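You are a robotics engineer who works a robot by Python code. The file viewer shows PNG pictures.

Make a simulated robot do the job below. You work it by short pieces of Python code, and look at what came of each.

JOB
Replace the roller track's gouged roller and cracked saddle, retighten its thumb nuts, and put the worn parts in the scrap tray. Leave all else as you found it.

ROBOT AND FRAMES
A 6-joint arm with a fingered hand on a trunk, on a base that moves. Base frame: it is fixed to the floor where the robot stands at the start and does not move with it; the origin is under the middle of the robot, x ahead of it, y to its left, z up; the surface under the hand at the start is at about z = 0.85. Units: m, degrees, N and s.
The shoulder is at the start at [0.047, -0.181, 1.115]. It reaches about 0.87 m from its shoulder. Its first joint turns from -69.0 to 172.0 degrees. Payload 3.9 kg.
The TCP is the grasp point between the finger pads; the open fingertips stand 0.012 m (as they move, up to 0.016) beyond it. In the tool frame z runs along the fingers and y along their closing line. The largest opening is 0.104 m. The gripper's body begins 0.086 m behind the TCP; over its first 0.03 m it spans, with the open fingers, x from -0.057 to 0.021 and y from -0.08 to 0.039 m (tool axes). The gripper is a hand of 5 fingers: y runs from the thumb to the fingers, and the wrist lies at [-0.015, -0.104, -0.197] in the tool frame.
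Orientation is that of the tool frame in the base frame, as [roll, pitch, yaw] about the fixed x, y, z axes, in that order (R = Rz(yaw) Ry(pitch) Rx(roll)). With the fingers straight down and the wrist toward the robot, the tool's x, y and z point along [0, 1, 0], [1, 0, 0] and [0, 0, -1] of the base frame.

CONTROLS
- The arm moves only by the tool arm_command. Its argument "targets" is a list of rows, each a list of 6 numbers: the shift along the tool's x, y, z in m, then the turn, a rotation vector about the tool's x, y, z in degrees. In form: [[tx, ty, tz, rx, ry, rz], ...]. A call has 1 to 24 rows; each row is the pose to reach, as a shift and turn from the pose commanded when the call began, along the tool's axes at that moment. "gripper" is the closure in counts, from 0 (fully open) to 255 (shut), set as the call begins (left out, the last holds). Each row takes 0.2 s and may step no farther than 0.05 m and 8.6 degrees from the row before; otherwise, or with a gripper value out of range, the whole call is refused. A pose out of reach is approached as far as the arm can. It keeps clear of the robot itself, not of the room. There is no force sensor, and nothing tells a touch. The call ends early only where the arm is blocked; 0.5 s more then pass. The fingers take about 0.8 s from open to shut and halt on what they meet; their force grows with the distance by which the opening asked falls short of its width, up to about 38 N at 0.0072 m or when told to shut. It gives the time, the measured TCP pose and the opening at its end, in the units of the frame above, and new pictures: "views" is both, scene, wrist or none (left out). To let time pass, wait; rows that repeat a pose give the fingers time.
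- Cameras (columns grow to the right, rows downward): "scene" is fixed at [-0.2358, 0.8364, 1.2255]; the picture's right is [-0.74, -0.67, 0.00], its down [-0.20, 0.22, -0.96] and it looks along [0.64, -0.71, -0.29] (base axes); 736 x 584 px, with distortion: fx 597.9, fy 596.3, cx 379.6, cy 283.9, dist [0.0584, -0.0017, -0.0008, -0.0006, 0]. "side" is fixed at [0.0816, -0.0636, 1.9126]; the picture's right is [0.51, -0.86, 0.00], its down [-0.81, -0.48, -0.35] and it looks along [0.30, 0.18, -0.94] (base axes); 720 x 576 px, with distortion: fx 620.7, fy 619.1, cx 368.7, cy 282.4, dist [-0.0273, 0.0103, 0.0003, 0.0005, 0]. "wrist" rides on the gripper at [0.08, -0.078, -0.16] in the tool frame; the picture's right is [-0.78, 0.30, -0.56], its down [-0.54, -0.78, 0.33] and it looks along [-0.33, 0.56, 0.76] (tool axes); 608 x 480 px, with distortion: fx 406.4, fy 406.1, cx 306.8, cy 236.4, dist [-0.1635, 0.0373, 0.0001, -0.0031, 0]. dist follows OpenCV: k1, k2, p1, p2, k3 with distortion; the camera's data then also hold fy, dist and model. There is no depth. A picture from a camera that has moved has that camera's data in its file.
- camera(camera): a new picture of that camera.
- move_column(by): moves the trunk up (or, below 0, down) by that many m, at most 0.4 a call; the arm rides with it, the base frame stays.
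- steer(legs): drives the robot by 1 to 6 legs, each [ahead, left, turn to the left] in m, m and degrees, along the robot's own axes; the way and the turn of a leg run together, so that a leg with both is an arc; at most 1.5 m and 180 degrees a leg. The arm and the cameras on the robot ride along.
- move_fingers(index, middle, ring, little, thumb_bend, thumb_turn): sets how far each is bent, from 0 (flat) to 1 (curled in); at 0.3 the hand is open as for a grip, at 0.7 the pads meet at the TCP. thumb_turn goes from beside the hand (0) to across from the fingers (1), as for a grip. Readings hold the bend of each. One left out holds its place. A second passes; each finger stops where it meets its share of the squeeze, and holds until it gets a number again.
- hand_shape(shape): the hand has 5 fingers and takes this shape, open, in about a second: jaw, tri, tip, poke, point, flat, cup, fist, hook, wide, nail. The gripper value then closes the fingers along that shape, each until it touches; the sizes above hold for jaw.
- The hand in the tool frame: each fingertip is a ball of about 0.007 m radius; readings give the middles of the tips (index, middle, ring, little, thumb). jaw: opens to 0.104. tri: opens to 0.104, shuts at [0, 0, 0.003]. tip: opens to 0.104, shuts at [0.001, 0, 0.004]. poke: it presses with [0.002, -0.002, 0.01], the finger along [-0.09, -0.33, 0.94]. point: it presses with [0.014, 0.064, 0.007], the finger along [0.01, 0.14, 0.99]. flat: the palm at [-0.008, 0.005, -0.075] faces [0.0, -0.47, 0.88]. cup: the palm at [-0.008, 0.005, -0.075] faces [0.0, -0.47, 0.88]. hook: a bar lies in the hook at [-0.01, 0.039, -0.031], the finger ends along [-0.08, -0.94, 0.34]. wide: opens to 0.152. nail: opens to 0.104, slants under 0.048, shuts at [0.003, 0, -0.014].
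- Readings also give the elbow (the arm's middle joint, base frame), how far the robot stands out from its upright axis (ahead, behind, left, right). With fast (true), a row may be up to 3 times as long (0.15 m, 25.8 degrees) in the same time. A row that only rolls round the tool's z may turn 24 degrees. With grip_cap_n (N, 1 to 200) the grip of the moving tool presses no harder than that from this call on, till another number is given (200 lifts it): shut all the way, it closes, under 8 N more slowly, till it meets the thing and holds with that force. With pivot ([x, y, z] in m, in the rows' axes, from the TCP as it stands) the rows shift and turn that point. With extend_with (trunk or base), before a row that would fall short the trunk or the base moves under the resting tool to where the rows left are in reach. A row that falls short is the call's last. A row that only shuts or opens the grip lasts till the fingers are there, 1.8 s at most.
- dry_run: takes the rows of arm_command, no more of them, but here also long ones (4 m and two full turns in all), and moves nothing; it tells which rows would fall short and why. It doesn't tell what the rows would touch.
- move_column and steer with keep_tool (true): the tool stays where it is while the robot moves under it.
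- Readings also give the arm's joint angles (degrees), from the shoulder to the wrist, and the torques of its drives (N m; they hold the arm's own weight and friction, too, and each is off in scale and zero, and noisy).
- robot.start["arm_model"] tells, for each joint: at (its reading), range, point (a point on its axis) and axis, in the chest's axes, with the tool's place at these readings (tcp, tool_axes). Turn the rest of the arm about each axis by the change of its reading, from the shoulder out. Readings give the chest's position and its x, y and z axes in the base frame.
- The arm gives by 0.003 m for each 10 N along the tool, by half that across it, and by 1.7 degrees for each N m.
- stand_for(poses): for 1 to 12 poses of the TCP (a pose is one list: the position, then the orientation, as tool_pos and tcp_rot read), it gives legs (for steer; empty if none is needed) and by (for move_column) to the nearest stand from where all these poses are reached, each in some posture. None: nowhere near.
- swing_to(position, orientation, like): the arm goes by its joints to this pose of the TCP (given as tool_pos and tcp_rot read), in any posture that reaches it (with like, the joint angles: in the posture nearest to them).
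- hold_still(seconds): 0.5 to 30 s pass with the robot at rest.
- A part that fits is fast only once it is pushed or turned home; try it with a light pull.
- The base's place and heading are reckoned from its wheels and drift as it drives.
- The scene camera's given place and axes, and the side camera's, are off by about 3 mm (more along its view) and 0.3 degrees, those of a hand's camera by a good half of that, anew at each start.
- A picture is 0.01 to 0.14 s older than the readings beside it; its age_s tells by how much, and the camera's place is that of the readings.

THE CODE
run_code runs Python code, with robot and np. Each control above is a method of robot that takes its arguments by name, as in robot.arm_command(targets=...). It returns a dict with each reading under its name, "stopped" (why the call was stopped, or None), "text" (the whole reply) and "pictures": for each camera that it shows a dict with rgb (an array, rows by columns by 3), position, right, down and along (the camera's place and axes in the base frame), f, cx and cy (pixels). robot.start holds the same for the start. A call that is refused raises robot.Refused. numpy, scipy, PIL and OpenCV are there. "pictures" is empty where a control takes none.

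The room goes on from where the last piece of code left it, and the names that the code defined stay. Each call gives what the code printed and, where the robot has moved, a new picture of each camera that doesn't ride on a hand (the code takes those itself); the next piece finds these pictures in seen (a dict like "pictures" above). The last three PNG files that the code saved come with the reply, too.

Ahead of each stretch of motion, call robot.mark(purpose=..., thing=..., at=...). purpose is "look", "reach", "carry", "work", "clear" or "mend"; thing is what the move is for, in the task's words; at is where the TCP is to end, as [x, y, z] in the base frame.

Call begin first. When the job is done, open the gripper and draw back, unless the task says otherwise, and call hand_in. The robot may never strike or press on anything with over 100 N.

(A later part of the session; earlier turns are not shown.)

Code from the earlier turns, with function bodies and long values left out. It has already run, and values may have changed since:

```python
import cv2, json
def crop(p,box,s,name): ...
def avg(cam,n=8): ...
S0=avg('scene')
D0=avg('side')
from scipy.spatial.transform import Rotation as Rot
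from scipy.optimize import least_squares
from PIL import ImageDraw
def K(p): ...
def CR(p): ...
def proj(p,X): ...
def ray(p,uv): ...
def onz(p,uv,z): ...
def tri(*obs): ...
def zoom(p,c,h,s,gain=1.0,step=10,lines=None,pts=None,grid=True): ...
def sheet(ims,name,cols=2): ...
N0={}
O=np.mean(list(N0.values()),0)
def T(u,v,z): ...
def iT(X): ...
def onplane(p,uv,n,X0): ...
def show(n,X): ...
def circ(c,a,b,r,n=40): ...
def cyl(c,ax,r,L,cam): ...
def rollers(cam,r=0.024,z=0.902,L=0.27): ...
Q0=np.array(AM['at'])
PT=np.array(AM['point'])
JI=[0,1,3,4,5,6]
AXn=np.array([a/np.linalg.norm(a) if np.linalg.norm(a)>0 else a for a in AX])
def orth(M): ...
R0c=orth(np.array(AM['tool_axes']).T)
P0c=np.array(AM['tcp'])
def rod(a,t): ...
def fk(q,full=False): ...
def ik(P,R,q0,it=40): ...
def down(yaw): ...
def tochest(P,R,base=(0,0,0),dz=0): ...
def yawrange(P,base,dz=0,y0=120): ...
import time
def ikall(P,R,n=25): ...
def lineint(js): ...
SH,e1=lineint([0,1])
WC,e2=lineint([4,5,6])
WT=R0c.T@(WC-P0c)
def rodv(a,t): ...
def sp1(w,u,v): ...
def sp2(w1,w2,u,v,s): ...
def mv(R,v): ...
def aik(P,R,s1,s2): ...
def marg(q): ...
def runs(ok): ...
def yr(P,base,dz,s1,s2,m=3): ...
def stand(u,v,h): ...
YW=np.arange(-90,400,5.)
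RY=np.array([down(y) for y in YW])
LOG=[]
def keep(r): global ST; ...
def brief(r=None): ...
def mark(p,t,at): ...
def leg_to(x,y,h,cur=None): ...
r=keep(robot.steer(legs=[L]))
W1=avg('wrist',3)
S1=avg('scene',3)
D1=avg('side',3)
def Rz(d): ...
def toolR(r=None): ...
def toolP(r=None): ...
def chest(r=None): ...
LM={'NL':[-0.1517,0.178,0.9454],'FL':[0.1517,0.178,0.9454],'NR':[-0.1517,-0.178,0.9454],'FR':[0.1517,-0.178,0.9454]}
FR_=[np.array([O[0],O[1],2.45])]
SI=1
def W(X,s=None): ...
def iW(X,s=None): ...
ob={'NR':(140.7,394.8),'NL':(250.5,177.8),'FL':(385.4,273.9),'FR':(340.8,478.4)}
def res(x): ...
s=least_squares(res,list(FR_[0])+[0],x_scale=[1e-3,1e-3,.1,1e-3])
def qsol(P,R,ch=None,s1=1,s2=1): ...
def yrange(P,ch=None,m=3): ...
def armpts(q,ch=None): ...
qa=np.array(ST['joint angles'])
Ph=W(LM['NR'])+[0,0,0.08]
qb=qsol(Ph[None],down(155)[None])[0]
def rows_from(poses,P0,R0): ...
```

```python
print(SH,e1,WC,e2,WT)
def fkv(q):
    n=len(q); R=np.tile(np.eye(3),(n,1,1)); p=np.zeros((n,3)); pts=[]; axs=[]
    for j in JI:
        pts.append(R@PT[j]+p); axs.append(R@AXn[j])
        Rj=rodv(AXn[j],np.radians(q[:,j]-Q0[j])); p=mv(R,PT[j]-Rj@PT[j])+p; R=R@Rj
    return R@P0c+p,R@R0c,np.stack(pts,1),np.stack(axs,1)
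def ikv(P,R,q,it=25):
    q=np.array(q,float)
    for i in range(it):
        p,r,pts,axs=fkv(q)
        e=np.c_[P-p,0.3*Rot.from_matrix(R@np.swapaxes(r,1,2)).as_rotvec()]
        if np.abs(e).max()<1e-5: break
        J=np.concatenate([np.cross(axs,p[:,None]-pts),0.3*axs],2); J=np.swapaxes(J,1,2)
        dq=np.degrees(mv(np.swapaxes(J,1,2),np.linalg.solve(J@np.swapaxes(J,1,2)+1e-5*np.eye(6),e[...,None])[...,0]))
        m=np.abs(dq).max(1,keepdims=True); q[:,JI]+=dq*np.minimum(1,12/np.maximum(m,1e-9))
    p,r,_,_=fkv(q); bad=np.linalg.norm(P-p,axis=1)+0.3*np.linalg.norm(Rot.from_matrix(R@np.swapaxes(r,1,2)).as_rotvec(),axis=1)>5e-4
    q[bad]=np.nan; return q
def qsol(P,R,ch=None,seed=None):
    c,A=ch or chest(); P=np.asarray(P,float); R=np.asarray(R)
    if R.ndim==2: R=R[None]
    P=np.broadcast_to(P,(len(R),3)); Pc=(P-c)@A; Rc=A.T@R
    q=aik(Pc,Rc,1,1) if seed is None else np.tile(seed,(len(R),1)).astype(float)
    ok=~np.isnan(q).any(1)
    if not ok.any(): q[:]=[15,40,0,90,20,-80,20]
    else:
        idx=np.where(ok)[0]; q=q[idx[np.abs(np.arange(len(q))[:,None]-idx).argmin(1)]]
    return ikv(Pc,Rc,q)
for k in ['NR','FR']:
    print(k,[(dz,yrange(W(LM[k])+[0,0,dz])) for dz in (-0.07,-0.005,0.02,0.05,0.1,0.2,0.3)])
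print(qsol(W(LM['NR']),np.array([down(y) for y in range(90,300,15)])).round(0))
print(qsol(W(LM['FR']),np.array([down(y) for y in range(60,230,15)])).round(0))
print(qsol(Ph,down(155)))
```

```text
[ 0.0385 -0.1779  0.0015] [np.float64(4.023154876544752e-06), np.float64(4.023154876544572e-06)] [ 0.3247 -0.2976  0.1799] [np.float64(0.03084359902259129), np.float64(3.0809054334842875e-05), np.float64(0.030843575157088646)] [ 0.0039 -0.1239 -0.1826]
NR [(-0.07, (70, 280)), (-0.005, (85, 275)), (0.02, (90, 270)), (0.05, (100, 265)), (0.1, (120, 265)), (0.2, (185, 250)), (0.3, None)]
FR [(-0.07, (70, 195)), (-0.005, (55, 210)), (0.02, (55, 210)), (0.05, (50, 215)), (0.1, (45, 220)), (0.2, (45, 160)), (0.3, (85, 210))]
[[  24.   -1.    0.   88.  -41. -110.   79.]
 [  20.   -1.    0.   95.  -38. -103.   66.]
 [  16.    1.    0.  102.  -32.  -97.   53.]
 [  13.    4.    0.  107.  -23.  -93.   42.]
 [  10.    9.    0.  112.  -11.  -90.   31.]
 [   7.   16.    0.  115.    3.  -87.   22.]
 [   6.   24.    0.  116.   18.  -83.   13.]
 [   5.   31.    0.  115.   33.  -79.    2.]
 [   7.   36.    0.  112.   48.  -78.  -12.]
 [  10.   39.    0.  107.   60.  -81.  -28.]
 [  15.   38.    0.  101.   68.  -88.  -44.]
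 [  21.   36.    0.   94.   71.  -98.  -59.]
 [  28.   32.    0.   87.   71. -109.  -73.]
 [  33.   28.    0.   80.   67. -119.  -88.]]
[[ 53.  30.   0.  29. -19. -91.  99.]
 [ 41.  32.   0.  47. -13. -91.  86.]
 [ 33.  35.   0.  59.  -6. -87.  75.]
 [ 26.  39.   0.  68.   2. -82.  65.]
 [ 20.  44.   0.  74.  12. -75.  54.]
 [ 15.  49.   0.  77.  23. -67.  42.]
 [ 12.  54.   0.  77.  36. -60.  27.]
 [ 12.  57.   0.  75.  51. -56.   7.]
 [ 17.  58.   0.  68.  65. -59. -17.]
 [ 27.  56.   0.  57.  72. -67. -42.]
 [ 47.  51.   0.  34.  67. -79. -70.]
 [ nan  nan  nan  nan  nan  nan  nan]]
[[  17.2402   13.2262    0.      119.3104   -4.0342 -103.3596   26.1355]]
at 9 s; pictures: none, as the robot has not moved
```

```python
Ph=W(LM['NR'])+[0,0,0.07]; qb=qsol(Ph,down(130))[0]; print(qb)
for t in np.linspace(0,1,6):
    a=armpts(qa+(qb-qa)*t); print(round(t,2),iW(a['tcp']),iW(a['elbow']),iW(a['wrist']))
mark('reach','near right thumb nut',W(LM['NR']))
r=keep(robot.hand_shape(shape='tri')); print(r['bend'],r['fingertips'])
r=keep(robot.swing_to(position=Ph.tolist(),orientation=[180,0,130],like=qb.tolist())); print(r['text'])
W2=avg('wrist',3); crop(W2,(0,0,608,480),2,'a.png')
```

```text
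[  20.8133    3.368     0.      110.7457  -26.5609 -105.451    39.688 ]
0.0 [-0.17   -0.1639  1.2754] [-0.1194 -0.5674  1.5865] [-0.1752 -0.295   1.453 ]
0.2 [-0.0847 -0.154   1.2612] [-0.0058 -0.5937  1.4706] [-0.0996 -0.3048  1.4216]
0.4 [-0.0163 -0.1412  1.2164] [ 0.0356 -0.5949  1.3134] [-0.0595 -0.3072  1.3553]
0.6 [ 0.0092 -0.1366  1.1456] [-0.0054 -0.5672  1.1586] [-0.0716 -0.2954  1.2759]
0.8 [-0.0334 -0.1471  1.0662] [-0.1186 -0.5218  1.0485] [-0.1403 -0.2717  1.2139]
1.0 [-0.1517 -0.178   1.0154] [-0.2758 -0.4804  1.0116] [-0.2536 -0.2487  1.198 ]
[0.31, 0.3, 0.92, 0.93, 0.3, 0.97] [[0.0071, 0.0579, 0.0031], [-0.0089, 0.0592, 0.0032], [-0.025, -0.0069, -0.0486], [-0.0372, -0.0088, -0.0551], [-0.0002, -0.0583, 0.0019]]
clock: 16.5
tool_pos: [0.2041, 0.0764, 1.0154]
tcp_rot: [180.0, 0.2, 130.1]
grip_width: 0.1018
shape: tri
bend: [0.31, 0.3, 0.95, 0.96, 0.3, 0.97]
fingertips: [[0.0071, 0.0579, 0.0031], [-0.0089, 0.0592, 0.0032], [-0.0248, -0.0087, -0.055], [-0.0355, -0.0076, -0.0617], [0.0006, -0.0601, 0.002]]
joint angles: [20.3, 3.0, 0.0, 111.3, -27.1, -105.4, 39.4]
joint torques: [8.92, 1.7, -0.46, 5.97, -0.73, 0.53, 0.15]
elbow: [0.0968, -0.2322, 1.0111]
trunk travel left (down, up): [-0.414, 0.044]
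robot x, y, heading: [-0.0959, -0.3946, 93.4]
stands out: [0.507, 0.322, 0.284, 0.397]
chest position: [-0.0893, -0.4232, 1.3132]
chest axes: [[-0.059, 0.9982, -0.0063], [-0.9983, -0.059, 0.0021], [0.0017, 0.0064, 1.0]]
at 17 s; pictures: scene, side, a.png
```

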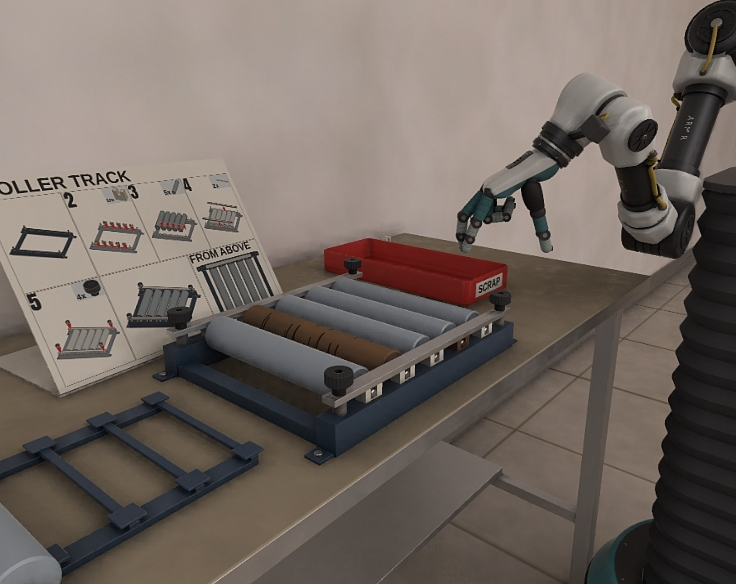

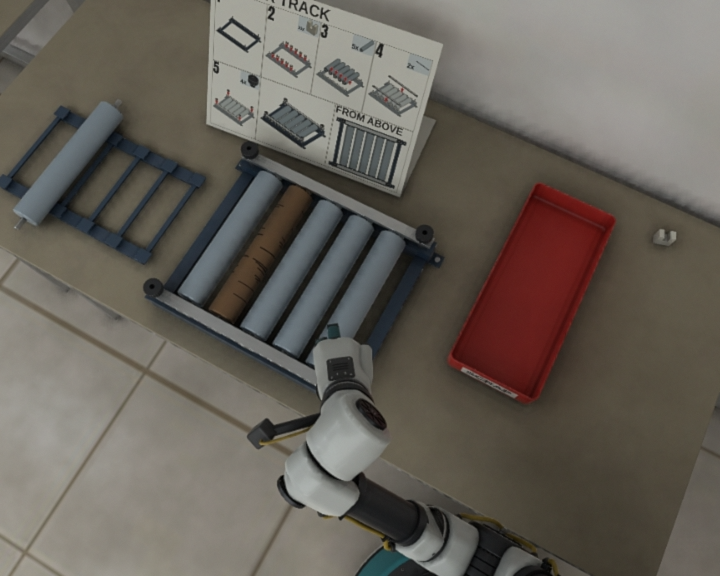

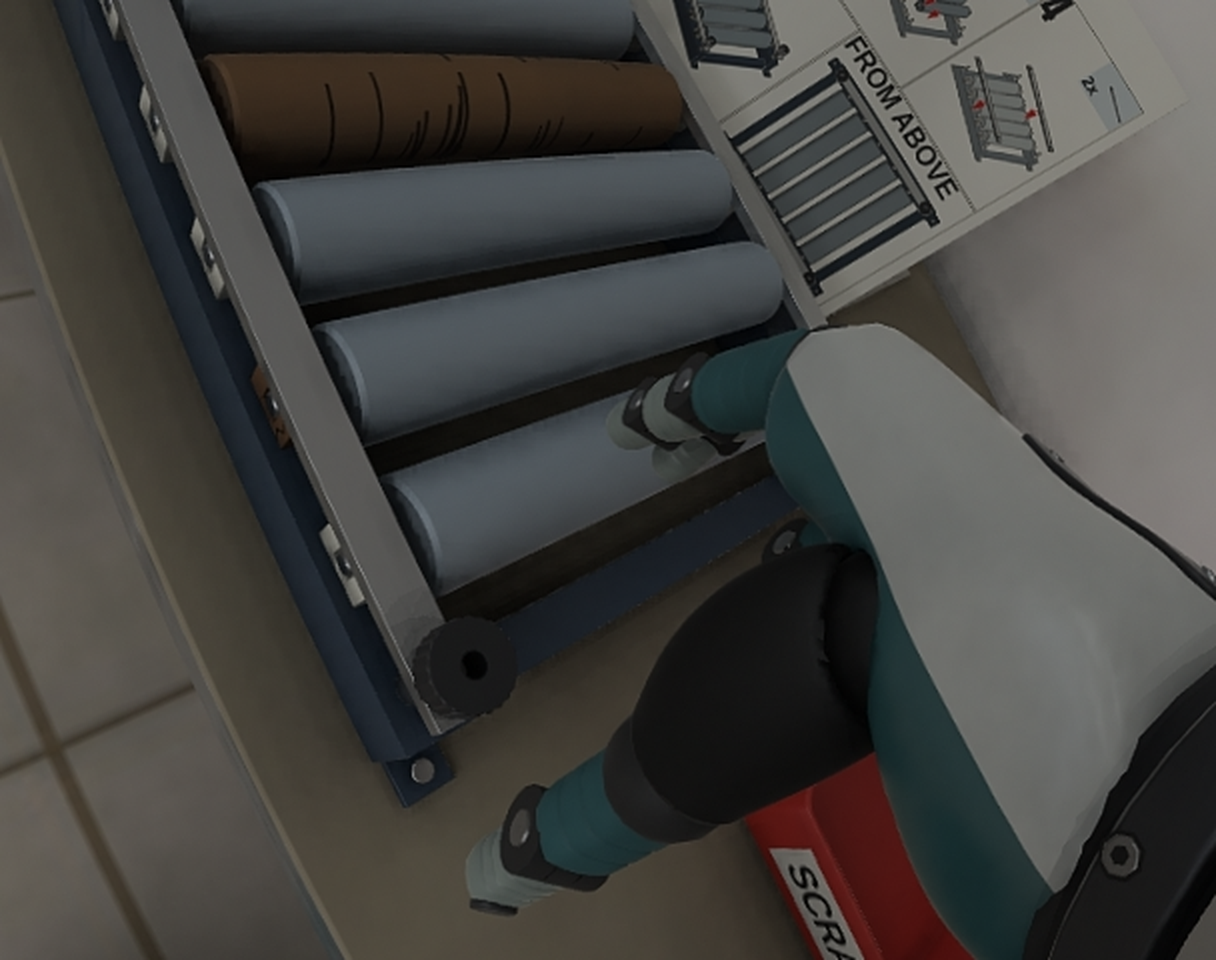

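```python
from scipy.ndimage import map_coordinates, gaussian_filter
G=dict(z0=0.850,hr=0.040,un=0.1517,vn=0.178,wr=0.015,lr=0.200,wb=0.010,lb=0.194,zb=0.056,tb=0.006,rr=0.024,za=0.048,lro=0.133,p=0.064,hn=0.026,rn=0.016,hh=0.013,ws=0.015,ts=0.009,vc=0.185,wc=0.015,hc=0.02)
STATE=dict(nuts={'NL','NR','FL','FR'},bars={-1,1},rollers={1,2,3,4,5},nosad=set())
def prims(g,st):
    z0=g['z0']; Pm=[]
    for s in (-1,1):
        Pm.append(('box',np.array([s*g['un'],0,z0+g['hr']/2]),np.array([g['wr'],g['lr'],g['hr']/2]),'rail'))
        Pm.append(('box',np.array([0,s*g['vc'],z0+g['hc']/2]),np.array([g['un']-g['wr'],g['wc'],g['hc']/2]),'cross'))
        if s in st['bars']: Pm.append(('box',np.array([s*g['un'],0,z0+g['zb']+g['tb']/2]),np.array([g['wb'],g['lb'],g['tb']/2]),'bar'))
        for i in range(1,6):
            if (s,i) not in st['nosad']: Pm.append(('box',np.array([s*g['un'],(3-i)*g['p'],z0+(g['hr']+g['zb'])/2]),np.array([g['ts'],g['ws'],(g['zb']-g['hr'])/2]),'sad'))
        for t in (-1,1):
            k=('N' if s<0 else 'F')+('L' if t>0 else 'R'); zt=z0+g['zb']+g['tb']
            Pm.append(('cyl',np.array([s*g['un'],t*g['vn'],z0+(g['hr']+g['zb'])/2]),2,0.008,(g['zb']-g['hr'])/2,'post'))
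            if k in st['nuts']:
                Pm.append(('cyl',np.array([s*g['un'],t*g['vn'],zt+g['hn']-g['hh']/2]),2,g['rn'],g['hh']/2,'nut'))
                Pm.append(('cyl',np.array([s*g['un'],t*g['vn'],zt+(g['hn']-g['hh'])/2]),2,0.008,(g['hn']-g['hh'])/2,'hub'))
    for i in sorted(st['rollers']): Pm.append(('cyl',np.array([0,(3-i)*g['p'],z0+g['za']]),0,g['rr'],g['lro'],'roller'))
    return Pm
E3=np.eye(3)
def edges(Pm,C,only=None):
    X=[];Tn=[];nm=[]
    for pr in Pm:
        if only and pr[-1] not in only: continue
        if pr[0]=='box':
            c,h=pr[1],pr[2]
            for a in range(3):
                b,d=(a+1)%3,(a+2)%3; n=60 if (pr[-1] in('rail','bar') and a==1) else (30 if (pr[-1]=='cross' and a==0) else 4)
                t=((np.arange(n)+.5)/n*2-1)[:,None]*0.92
                for sb in (-1,1):
                    for sd in (-1,1):
                        X.append(c+sb*h[b]*E3[b]+sd*h[d]*E3[d]+t*h[a]*E3[a]); Tn.append(np.tile(E3[a],(n,1))); nm+=[pr[-1]]*n
        else:
            c,a,r,h=pr[1:5]; b,d=(a+1)%3,(a+2)%3; t=np.linspace(0,2*np.pi,32,endpoint=False)[:,None]
            for s in (-1,1):
                X.append(c+s*h*E3[a]+r*(np.cos(t)*E3[b]+np.sin(t)*E3[d])); Tn.append(-np.sin(t)*E3[b]+np.cos(t)*E3[d]); nm+=[pr[-1]+'rim']*32
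            if pr[-1]=='nut':
                X.append(c+h*E3[a]+0.0045*(np.cos(t)*E3[b]+np.sin(t)*E3[d])); Tn.append(-np.sin(t)*E3[b]+np.cos(t)*E3[d]); nm+=['hole']*32
            e=C-c; e[a]=0; D=np.linalg.norm(e); e/=D; al=min(r/D,0.999); f=np.cross(E3[a],e); n=30 if pr[-1]=='roller' else 4
            t=((np.arange(n)+.5)/n*2-1)[:,None]*0.95
            for s in (-1,1):
                X.append(c+r*(al*e+s*np.sqrt(1-al*al)*f)+t*h*E3[a]); Tn.append(np.tile(E3[a],(n,1))); nm+=[pr[-1]]*n
    return np.vstack(X),np.vstack(Tn),np.array(nm)
def visible(Pm,C,X,sh=0.0003):
    D=X-C; L=np.linalg.norm(D,axis=1); D=D/L[:,None]; vis=np.ones(len(X),bool)
    for pr in Pm:
        o=C-pr[1]
        if pr[0]=='box':
            h=pr[2]-sh; t1=(-h-o)/D; t2=(h-o)/D; tn=np.minimum(t1,t2).max(1); tf=np.maximum(t1,t2).min(1)
        else:
            a,r,h=pr[2],pr[3]-sh,pr[4]-sh; ix=[(a+1)%3,(a+2)%3]; A=(D[:,ix]**2).sum(1); B=D[:,ix]@o[ix]; Cc=o[ix]@o[ix]-r*r; ds=np.sqrt(B*B-A*Cc)
            t1=(-h-o[a])/D[:,a]; t2=(h-o[a])/D[:,a]; tn=np.maximum((-B-ds)/A,np.minimum(t1,t2)); tf=np.minimum((-B+ds)/A,np.maximum(t1,t2))
        vis&=~((tn<tf)&(tn<L)&(tf>0))
    return vis
CAMX=np.zeros(6)   # wrist camera mount correction (camera axes): shift, turn
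def fixcam(p,cx=None):
    cx=CAMX if cx is None else cx; M=CR(p); q=dict(p); q['position']=p['position']+M.T@cx[:3]
    M2=Rot.from_rotvec(cx[3:]).as_matrix().T@M; q['right'],q['down'],q['along']=M2; return q
def handmask(p):
    m=np.zeros((480,608),np.uint8)
    cv2.fillPoly(m,[np.array([(608,290),(520,208),(450,155),(395,155),(340,172),(325,200),(345,240),(375,262),(330,290),(305,340),(300,400),(370,420),(430,400),(470,480),(608,480)])],1)
    r=p['st']; R=toolR(r); Pp=toolP(r)
    for i,t in enumerate(r['fingertips']):
        a=proj(p,Pp+R@np.array(t)); b=(350,345) if i==4 else (370,195)
        cv2.line(m,tuple(int(x) for x in a),b,1,62 if i==4 else 52)
        if i<4: cv2.line(m,tuple(int(x) for x in a),(335,205),1,50)
    return m
def shot(n=3):
    p=avg('wrist',n); p['st']=LOG[-1]; p['si']=SI; p['state']={k:set(v) for k,v in STATE.items()}; p['mask']=handmask(p); return p
for p,i in ((W1,2),(W2,-1)): p['st']=LOG[i]; p['si']=1; p['state']={k:set(v) for k,v in STATE.items()}; p['mask']=handmask(p)
def feat(p):
    if 'feat' not in p: p['feat']=[gaussian_filter(np.sqrt(p['rgb'][...,c].astype(float)+4),0.6) for c in range(3)]
    return p['feat']
def search(p,uv,nrm,w,thr=0.12):
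    s=np.arange(-w-.5,w+.51,0.25); Q=uv[:,None]+s[None,:,None]*nrm[:,None]; tg=np.stack([-nrm[:,1],nrm[:,0]],1)[:,None]
    I=np.stack([sum(map_coordinates(f,[(Q+k*tg)[...,1],(Q+k*tg)[...,0]],order=1,mode='nearest') for k in (-1,0,1))/3 for f in feat(p)],-1)
    g=np.linalg.norm(I[:,4:]-I[:,:-4],axis=-1)/1.732; s=s[2:-2]
    pk=np.zeros_like(g); pk[:,1:-1]=g[:,1:-1]*((g[:,1:-1]>=g[:,2:])&(g[:,1:-1]>=g[:,:-2]))
    j=(pk*np.exp(-(s/(w*0.9))**2)).argmax(1); ii=np.arange(len(g)); ok=pk[ii,j]>thr; j=np.clip(j,1,len(s)-2)
    a,b,c=g[ii,j-1],g[ii,j],g[ii,j+1]; off=s[j]+0.25*np.clip(0.5*(a-c)/(a-2*b+c-1e-9),-1,1)
    return off,ok
def toW(X,f): return X@Rz(f[2]).T+[f[0],f[1],0]
def match(p,g,f,cx,w,use):
    q=fixcam(p,cx) if 'mask' in p else p; C=(q['position']-[f[0],f[1],0])@Rz(f[2]); Pm=prims(g,p['state']); X,Tn,nm=edges(Pm,C)
    Xw=toW(X,f); dep=(Xw-q['position'])@q['along']; lat=np.linalg.norm(Xw-q['position'],axis=1)
    uv=proj(q,Xw); H,Wd=p['rgb'].shape[:2]
    ok=visible(Pm,C,X)&(dep>0.65*lat)&(uv[:,0]>6)&(uv[:,0]<Wd-7)&(uv[:,1]>6)&(uv[:,1]<H-7)&np.isin(nm,use)
    idx=np.where(ok)[0]
    if 'mask' in p: idx=idx[p['mask'][uv[idx,1].astype(int),uv[idx,0].astype(int)]==0]
    t=proj(q,toW(X[idx]+1e-4*Tn[idx],f))-uv[idx]; t/=np.linalg.norm(t,axis=1,keepdims=True); nr=np.stack([-t[:,1],t[:,0]],1)
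    off,ok=search(p,uv[idx],nr,w); return dict(idx=idx[ok],uv=(uv[idx]+off[:,None]*nr)[ok],nr=nr[ok],C=C,all=uv[idx],nm=nm[idx[ok]])
USE=['rail','bar','roller','rollerrim','nut','nutrim','hole','cross','sad','post','hub']
def overlay(p,name,box=None,s=2.5,gain=2.0,g=None,f=None,extra=None):
    m=match(p,g or G,FR_[p['si']] if f is None else f,CAMX,2,USE); H,Wd=p['rgb'].shape[:2]; box=box or (0,0,Wd,H)
    im=zoom(p,((box[0]+box[2])//2,(box[1]+box[3])//2),((box[2]-box[0])//2,(box[3]-box[1])//2),s,gain,grid=False); d=ImageDraw.Draw(im)
    for u,v in m['all']:
        x,y=(u-box[0]+.5)*s,(v-box[1]+.5)*s; d.ellipse([x-1,y-1,x+1,y+1],fill=(0,255,0))
    if name: im.save(name)
    return im
G['z0']=0.9386-0.088
overlay(W1,'a.png',(80,140,420,480),4); overlay(W2,'b.png',(20,0,440,420),3.3)
print(tri((W1,(140.7,394.8)),(W2,(237,331.7))),W(LM['NR']))
```

```text
(array([0.2032, 0.0773, 0.9456]), [array([ 0.8, -0.4]), array([-0.3,  1.6])]) [0.2041 0.0774 0.9454]
at 17 s; pictures: a.png, b.png
```

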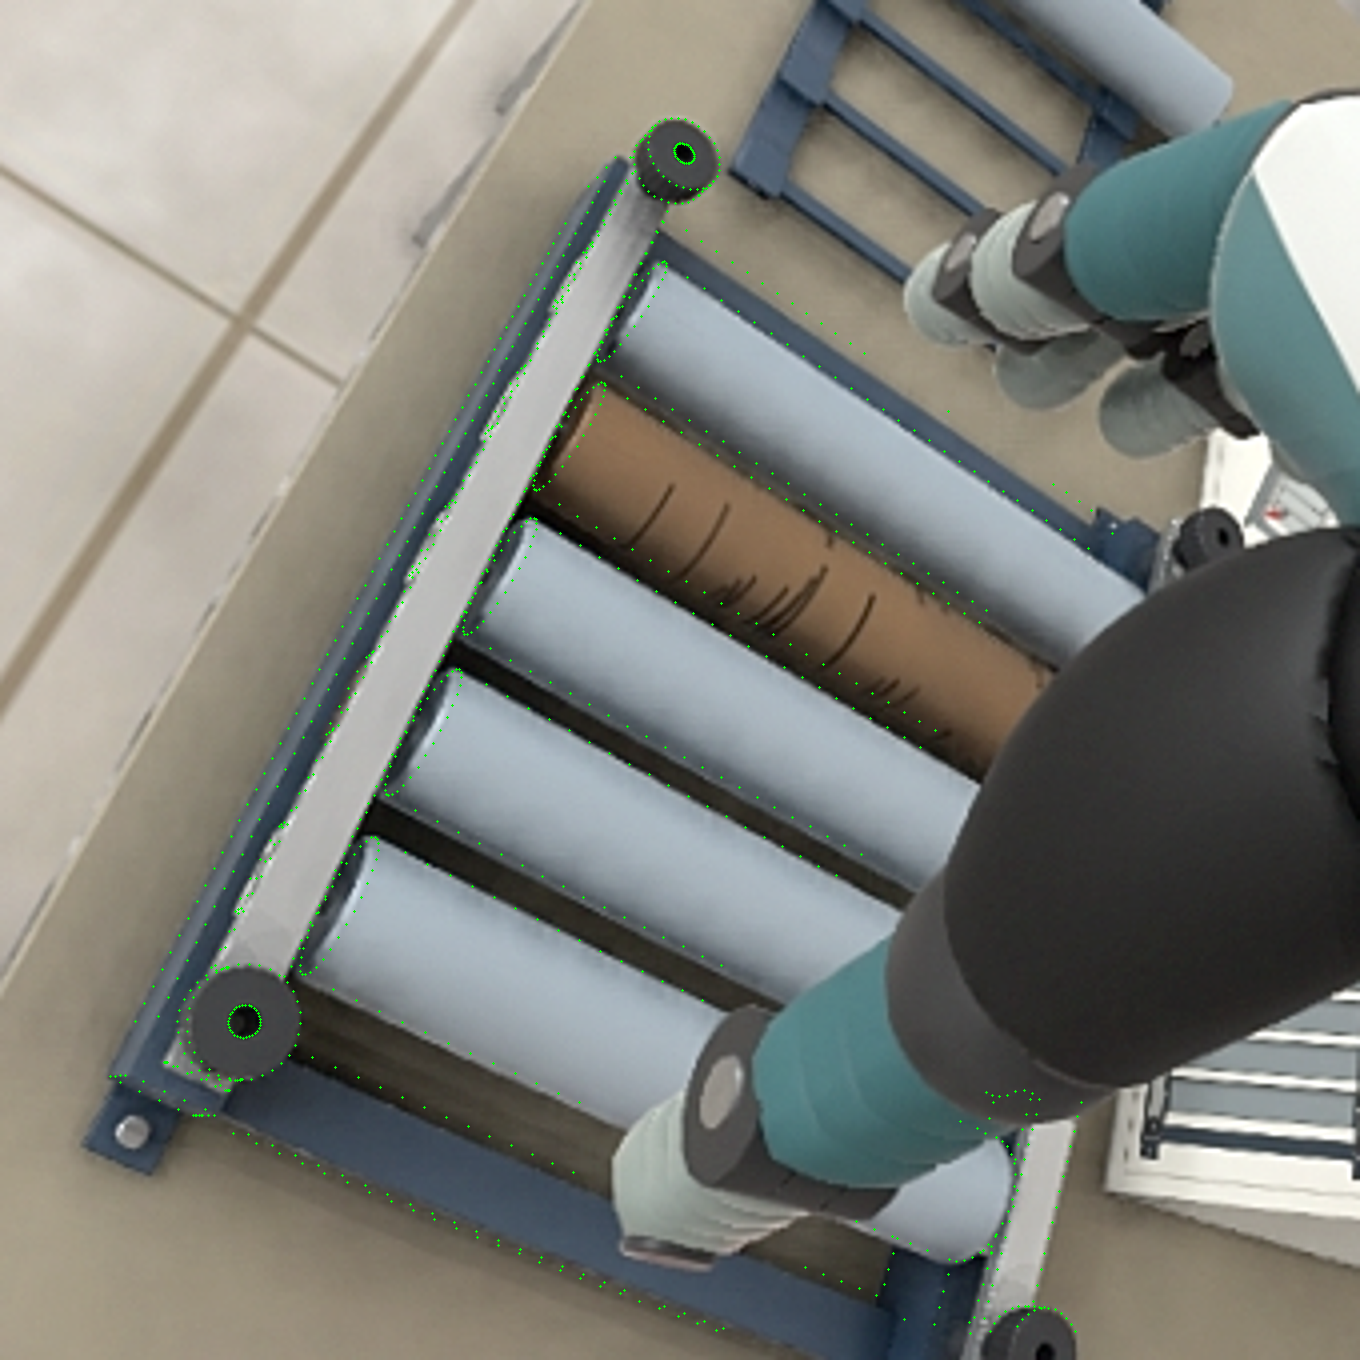

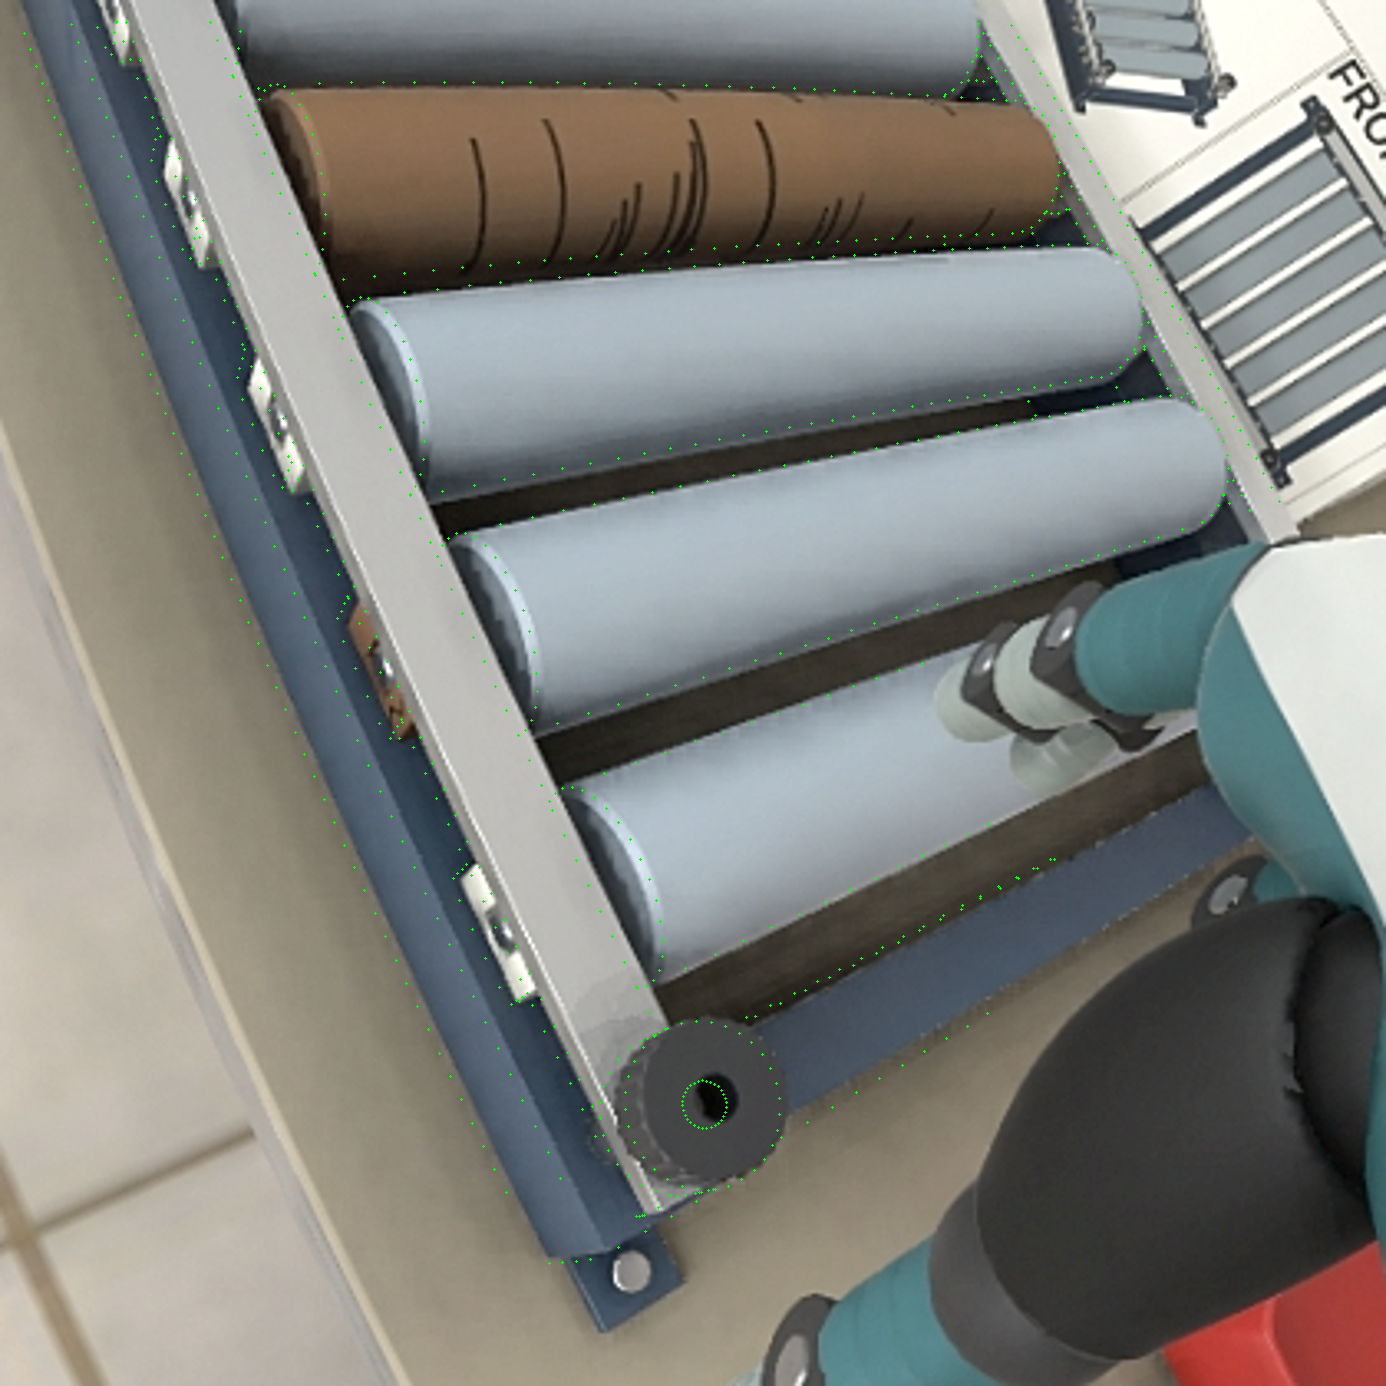

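```python
for p in (S0,D0): p['si']=0; p['state']={k:set(v) for k,v in STATE.items()}
G.update(vc=0.183,wc=0.012)
def bundle(imgs,gkeys=(),cam=True,stands=None,ws=(4,2.5,1.5,1.5),use=USE,sp=0.0004,sr=0.08,verbose=True):
    global CAMX
    stands=sorted({p['si'] for p in imgs}-{0}) if stands is None else stands
    for p in imgs: p.setdefault('d',np.zeros(6))
    g0=dict(G); ng=len(gkeys); ns=len(stands); C0=CAMX.copy()
    x=np.r_[[G[k] for k in gkeys],CAMX,np.concatenate([FR_[s] for s in stands]) if ns else [],np.concatenate([p['d'] for p in imgs])]
    def unpack(x):
        g=dict(g0); g.update(zip(gkeys,x[:ng])); cx=x[ng:ng+6] if cam else C0; F={i:f for i,f in enumerate(FR_)}
        for i,s in enumerate(stands): F[s]=x[ng+6+3*i:ng+9+3*i]
        return g,cx,F,x[ng+6+3*ns:].reshape(-1,6)
    def camof(p,cx,d): return fixcam(p,cx+d) if 'mask' in p else fixcam(p,d)
    for w in ws:
        g,cx,F,D=unpack(x); M=[]
        for p,d in zip(imgs,D):
            feat(p); M.append(match(p if 'mask' in p else fixcam(p,d),g,F[p['si']],cx+d,w,use))
        cache={}
        def res(x,parts=False):
            g,cx,F,D=unpack(x); out=[]; gk=tuple(x[:ng])
            for i,(p,d,m) in enumerate(zip(imgs,D,M)):
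                if (i,gk) not in cache: cache[i,gk]=edges(prims(g,p['state']),m['C'])[0][m['idx']]
                e=((proj(camof(p,cx,d),toW(cache[i,gk],F[p['si']]))-m['uv'])*m['nr']).sum(1)
                out.append(e if parts else np.sign(e)*np.sqrt(np.log1p((e/0.4)**2)+1e-12)*0.5)
            if parts: return out
            for p,d in zip(imgs,D): out.append(d/(np.r_[[sp]*3,[np.radians(sr)]*3] if 'mask' in p else np.r_[[0.004]*3,[np.radians(0.3)]*3]))
            out.append((x[ng:ng+6]-(0 if cam else C0))/np.r_[[0.002]*3,[np.radians(0.18)]*3]); out.append((x[:ng]-np.array([g0[k] for k in gkeys]))/0.005)
            return np.concatenate(out)
        sc=np.r_[[1e-3]*ng,[1e-3]*6,[1e-3,1e-3,.1]*ns,[1e-3]*6*len(imgs)]
        s=least_squares(res,x,x_scale=sc,max_nfev=15); x=s.x
    g,cx,F,D=unpack(x); G.update(g); CAMX=np.array(cx)
    for k in stands: FR_[k]=np.array(F[k])
    for p,d in zip(imgs,D): p['d']=d.copy()
    if verbose:
        cov=np.sqrt(np.diag(np.linalg.pinv(s.jac.T@s.jac)))
        print({k:(round(G[k],4),round(cov[i],4)) for i,k in enumerate(gkeys)}); print('cam mm/deg',CAMX[:3]*1e3,np.degrees(CAMX[3:]),'+-',cov[ng:ng+3]*1e3)
        for i,k in enumerate(stands): print('stand',k,FR_[k],'+-',cov[ng+6+3*i:ng+9+3*i])
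        for p,e in zip(imgs,res(x,True)): print('  n',len(e),'med',np.round(np.median(np.abs(e)),2),np.round(p['d'][:3]*1e3,1),np.round(np.degrees(p['d'][3:]),2))
t=time.time()
bundle([S0,D0,W1,W2],gkeys=['z0','hr','un','vn','wr','lr','wb','lb','zb','tb','rr','za','lro','p','hn','rn','hh','ws','ts','vc','wc','hc'])
print(time.time()-t)
overlay(W2,'b.png',(20,0,440,420),3.3)
```

```text
{'z0': (np.float64(0.8482), np.float64(0.0019)), 'hr': (np.float64(0.04), np.float64(0.0002)), 'un': (np.float64(0.1525), np.float64(0.0003)), 'vn': (np.float64(0.1785), np.float64(0.0004)), 'wr': (np.float64(0.0147), np.float64(0.0001)), 'lr': (np.float64(0.2007), np.float64(0.0005)), 'wb': (np.float64(0.0103), np.float64(0.0001)), 'lb': (np.float64(0.1958), np.float64(0.0005)), 'zb': (np.float64(0.0574), np.float64(0.0003)), 'tb': (np.float64(0.0071), np.float64(0.0002)), 'rr': (np.float64(0.0253), np.float64(0.0001)), 'za': (np.float64(0.046), np.float64(0.0002)), 'lro': (np.float64(0.1367), np.float64(0.0003)), 'p': (np.float64(0.0642), np.float64(0.0001)), 'hn': (np.float64(0.0263), np.float64(0.0002)), 'rn': (np.float64(0.0154), np.float64(0.0001)), 'hh': (np.float64(0.0226), np.float64(0.0003)), 'ws': (np.float64(0.0151), np.float64(0.0002)), 'ts': (np.float64(0.0082), np.float64(0.0001)), 'vc': (np.float64(0.1855), np.float64(0.0004)), 'wc': (np.float64(0.0118), np.float64(0.0001)), 'hc': (np.float64(0.0176), np.float64(0.0002))}
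cam mm/deg [-1.1187  0.5802 -1.6893] [-0.021   0.248  -0.1224] +- [1.2134 0.9442 1.2882]
stand 1 [0.3474 0.2642 3.4939] +- [0.0011 0.0012 0.188 ]
  n 1291 med 0.18 [-1.1 -0.  -0.1] [-0.38  0.06 -0.16]
  n 1606 med 0.28 [-3.4  1.  -0.3] [-0.07  0.19  0.02]
  n 964 med 0.21 [ 0.   0.1 -0. ] [ 0.02  0.05 -0.03]
  n 815 med 0.22 [-0.1 -0.1 -0. ] [-0.02 -0.    0.  ]
98.37680697441101
at 17 s; pictures: b.png
```

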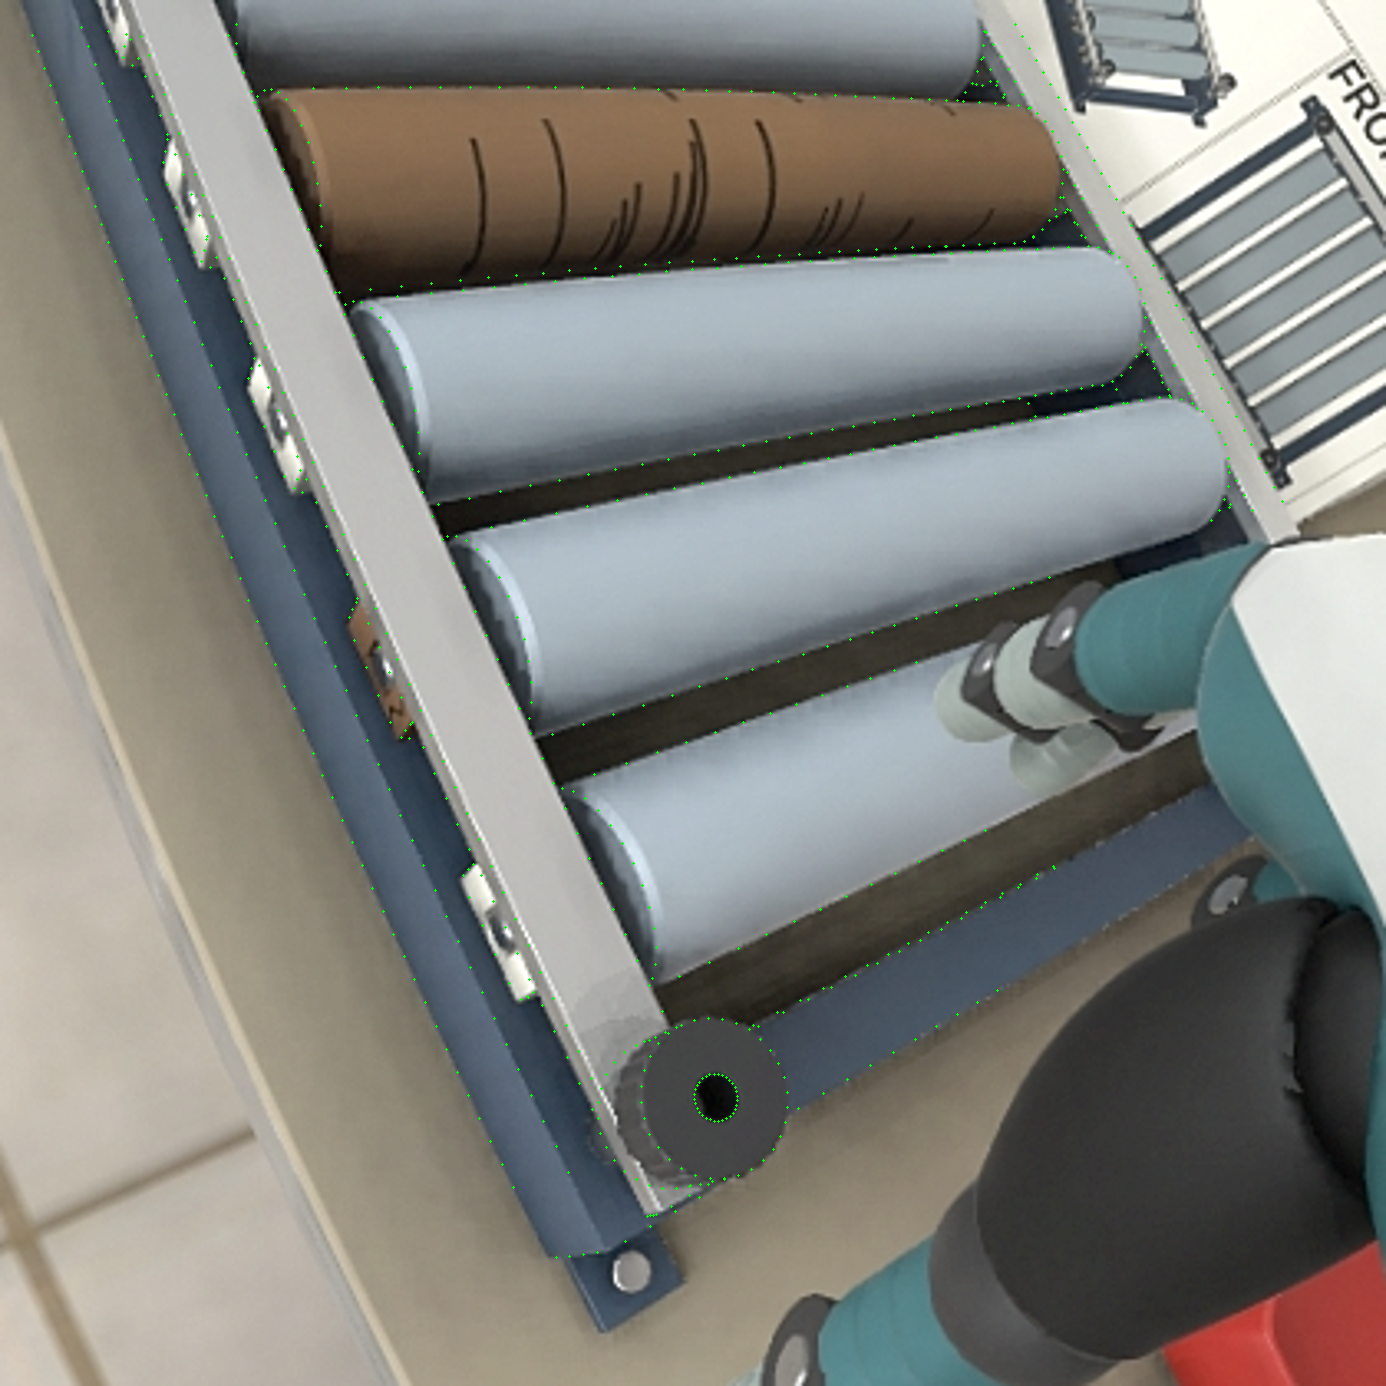

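```python
G['hh']=0.013
def nutP(k,s=None):
    return W([(-1 if k[0]=='N' else 1)*G['un'],(1 if k[1]=='L' else -1)*G['vn'],G['z0']+G['zb']+G['tb']+G['hn']],s)
CMD=[Ph.copy(),down(130)]
def yawof(R): return np.degrees(np.arctan2(R[1,0],R[0,0]))
def asR(y): return down(y) if np.isscalar(y) else np.asarray(y)
def plan(wps,step=0.04,ang=8.2,blend=0.35,start=None,slowend=None):
    P0,R0=start or CMD; Ps=[P0]; Rs=[R0]; seg=[]
    for w in wps:
        Ps.append(np.array(w[0],float)); Rs.append(asR(w[1])); seg.append(w[2] if len(w)>2 else step)
    dP=[];dR=[]
    for i in range(len(wps)):
        rv=Rot.from_matrix(Rs[i].T@Rs[i+1]).as_rotvec(); n=max(np.linalg.norm(Ps[i+1]-Ps[i])/seg[i],np.degrees(np.linalg.norm(rv))/ang,0.3)
        m=max(int(round(n*20)),1)
        for t in np.arange(1,m+1)/m: dP.append(Ps[i]+(Ps[i+1]-Ps[i])*t); dR.append(Rs[i]@Rot.from_rotvec(rv*t).as_matrix())
    k=int(blend*40); X=np.c_[np.array([P0]+dP),np.array([R0]+dR).reshape(-1,9)]
    if k>0:
        X=np.vstack([np.repeat(X[:1],2*k,0),X,np.repeat(X[-1:],2*k,0)]); ker=np.ones(2*k+1)/(2*k+1)
        X=np.stack([np.convolve(X[:,j],ker,'valid') for j in range(12)],1)
    n=int(np.ceil((len(X)-1)/20)); ii=np.round(np.linspace(0,len(X)-1,n+1)).astype(int)[1:]
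    return [(X[i,:3],orth(X[i,3:].reshape(3,3))) for i in ii]
def check(poses,verbose=True):
    q=np.array(ST['joint angles'],float); c,A=chest(); out=[]; el=[]
    for p,R in poses:
        q2=ikv(((p-c)@A)[None],(A.T@R)[None],q[None])[0]
        out.append(q2)
        if not np.isnan(q2).any(): q=q2; el.append(iW(armpts(q)['elbow']))
    out=np.array(out); mg=marg(out); el=np.array(el)
    if verbose: print('rows',len(poses),'min margin',mg.min().round(1),'at',mg.argmin(),'max dq',np.nanmax(np.abs(np.diff(np.vstack([ST['joint angles'],out]),axis=0))).round(0),'lowest elbow',el[el[:,2].argmin()] if len(el) else None)
    return mg.min()
def run(poses,**kw):
    global CMD
    for i in range(0,len(poses),24):
        ch=poses[i:i+24]; r=keep(robot.arm_command(targets=rows_from(ch,*CMD),**kw)); CMD=[ch[-1][0].copy(),ch[-1][1].copy()]
        extra={k:v for k,v in r.items() if k not in robot.start}
        if r['stopped'] or extra:
            print('!!',r['stopped'],extra)
        if r['stopped']:
            CMD=[toolP(),toolR()]; return r
    return r
def go(wps,force=False,pk={},**kw):
    ps=plan(wps,**pk); m=check(ps)
    assert force or m>0,'out of reach'
    return run(ps,**kw)
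def err():
    return np.round((toolP()-CMD[0])*1e3,1),np.round(Rot.from_matrix(toolR()@CMD[1].T).as_rotvec(degrees=True),2)
Pn=nutP('NR'); print(Pn)
go([(Pn+[0,0,0.025],100)],gripper=125); brief(); print(ST['fingertips'],ST['bend'],err())
W3=shot(); overlay(W3,'a.png',(150,130,450,450),4)
```

```text
[0.2061 0.0767 0.939 ]
rows 6 min margin 7.8 at 5 max dq 7.0 lowest elbow [-0.2891 -0.4809  1.0132]
!! None {"joints allow a turn about the tool's z of": [10.0, -170.0]}
t 18.1 stop None pos [0.2055, 0.0777, 0.9623] rot [-180.0, 0.0, 100.0] w 0.0512 
  q [22.0, -0.9, 0.0, 95.6, -39.8, -107.6, 68.0] tq [9.77, 0.58, -0.48, 6.46, -0.95, 0.24, 0.16] base [-0.0959, -0.3946, 93.4] chest [-0.0894, -0.4229, 1.3132]
[[0.0083, 0.0337, 0.0042], [-0.0091, 0.0331, 0.0035], [-0.0252, -0.0066, -0.0547], [-0.0374, -0.0078, -0.0624], [0.0003, -0.0343, 0.0029]] [0.5, 0.5, 0.95, 0.96, 0.52, 1.0] (array([-0.6,  1. , -1.7]), array([-0.,  0.,  0.]))
at 18 s; pictures: scene, side, a.png
```

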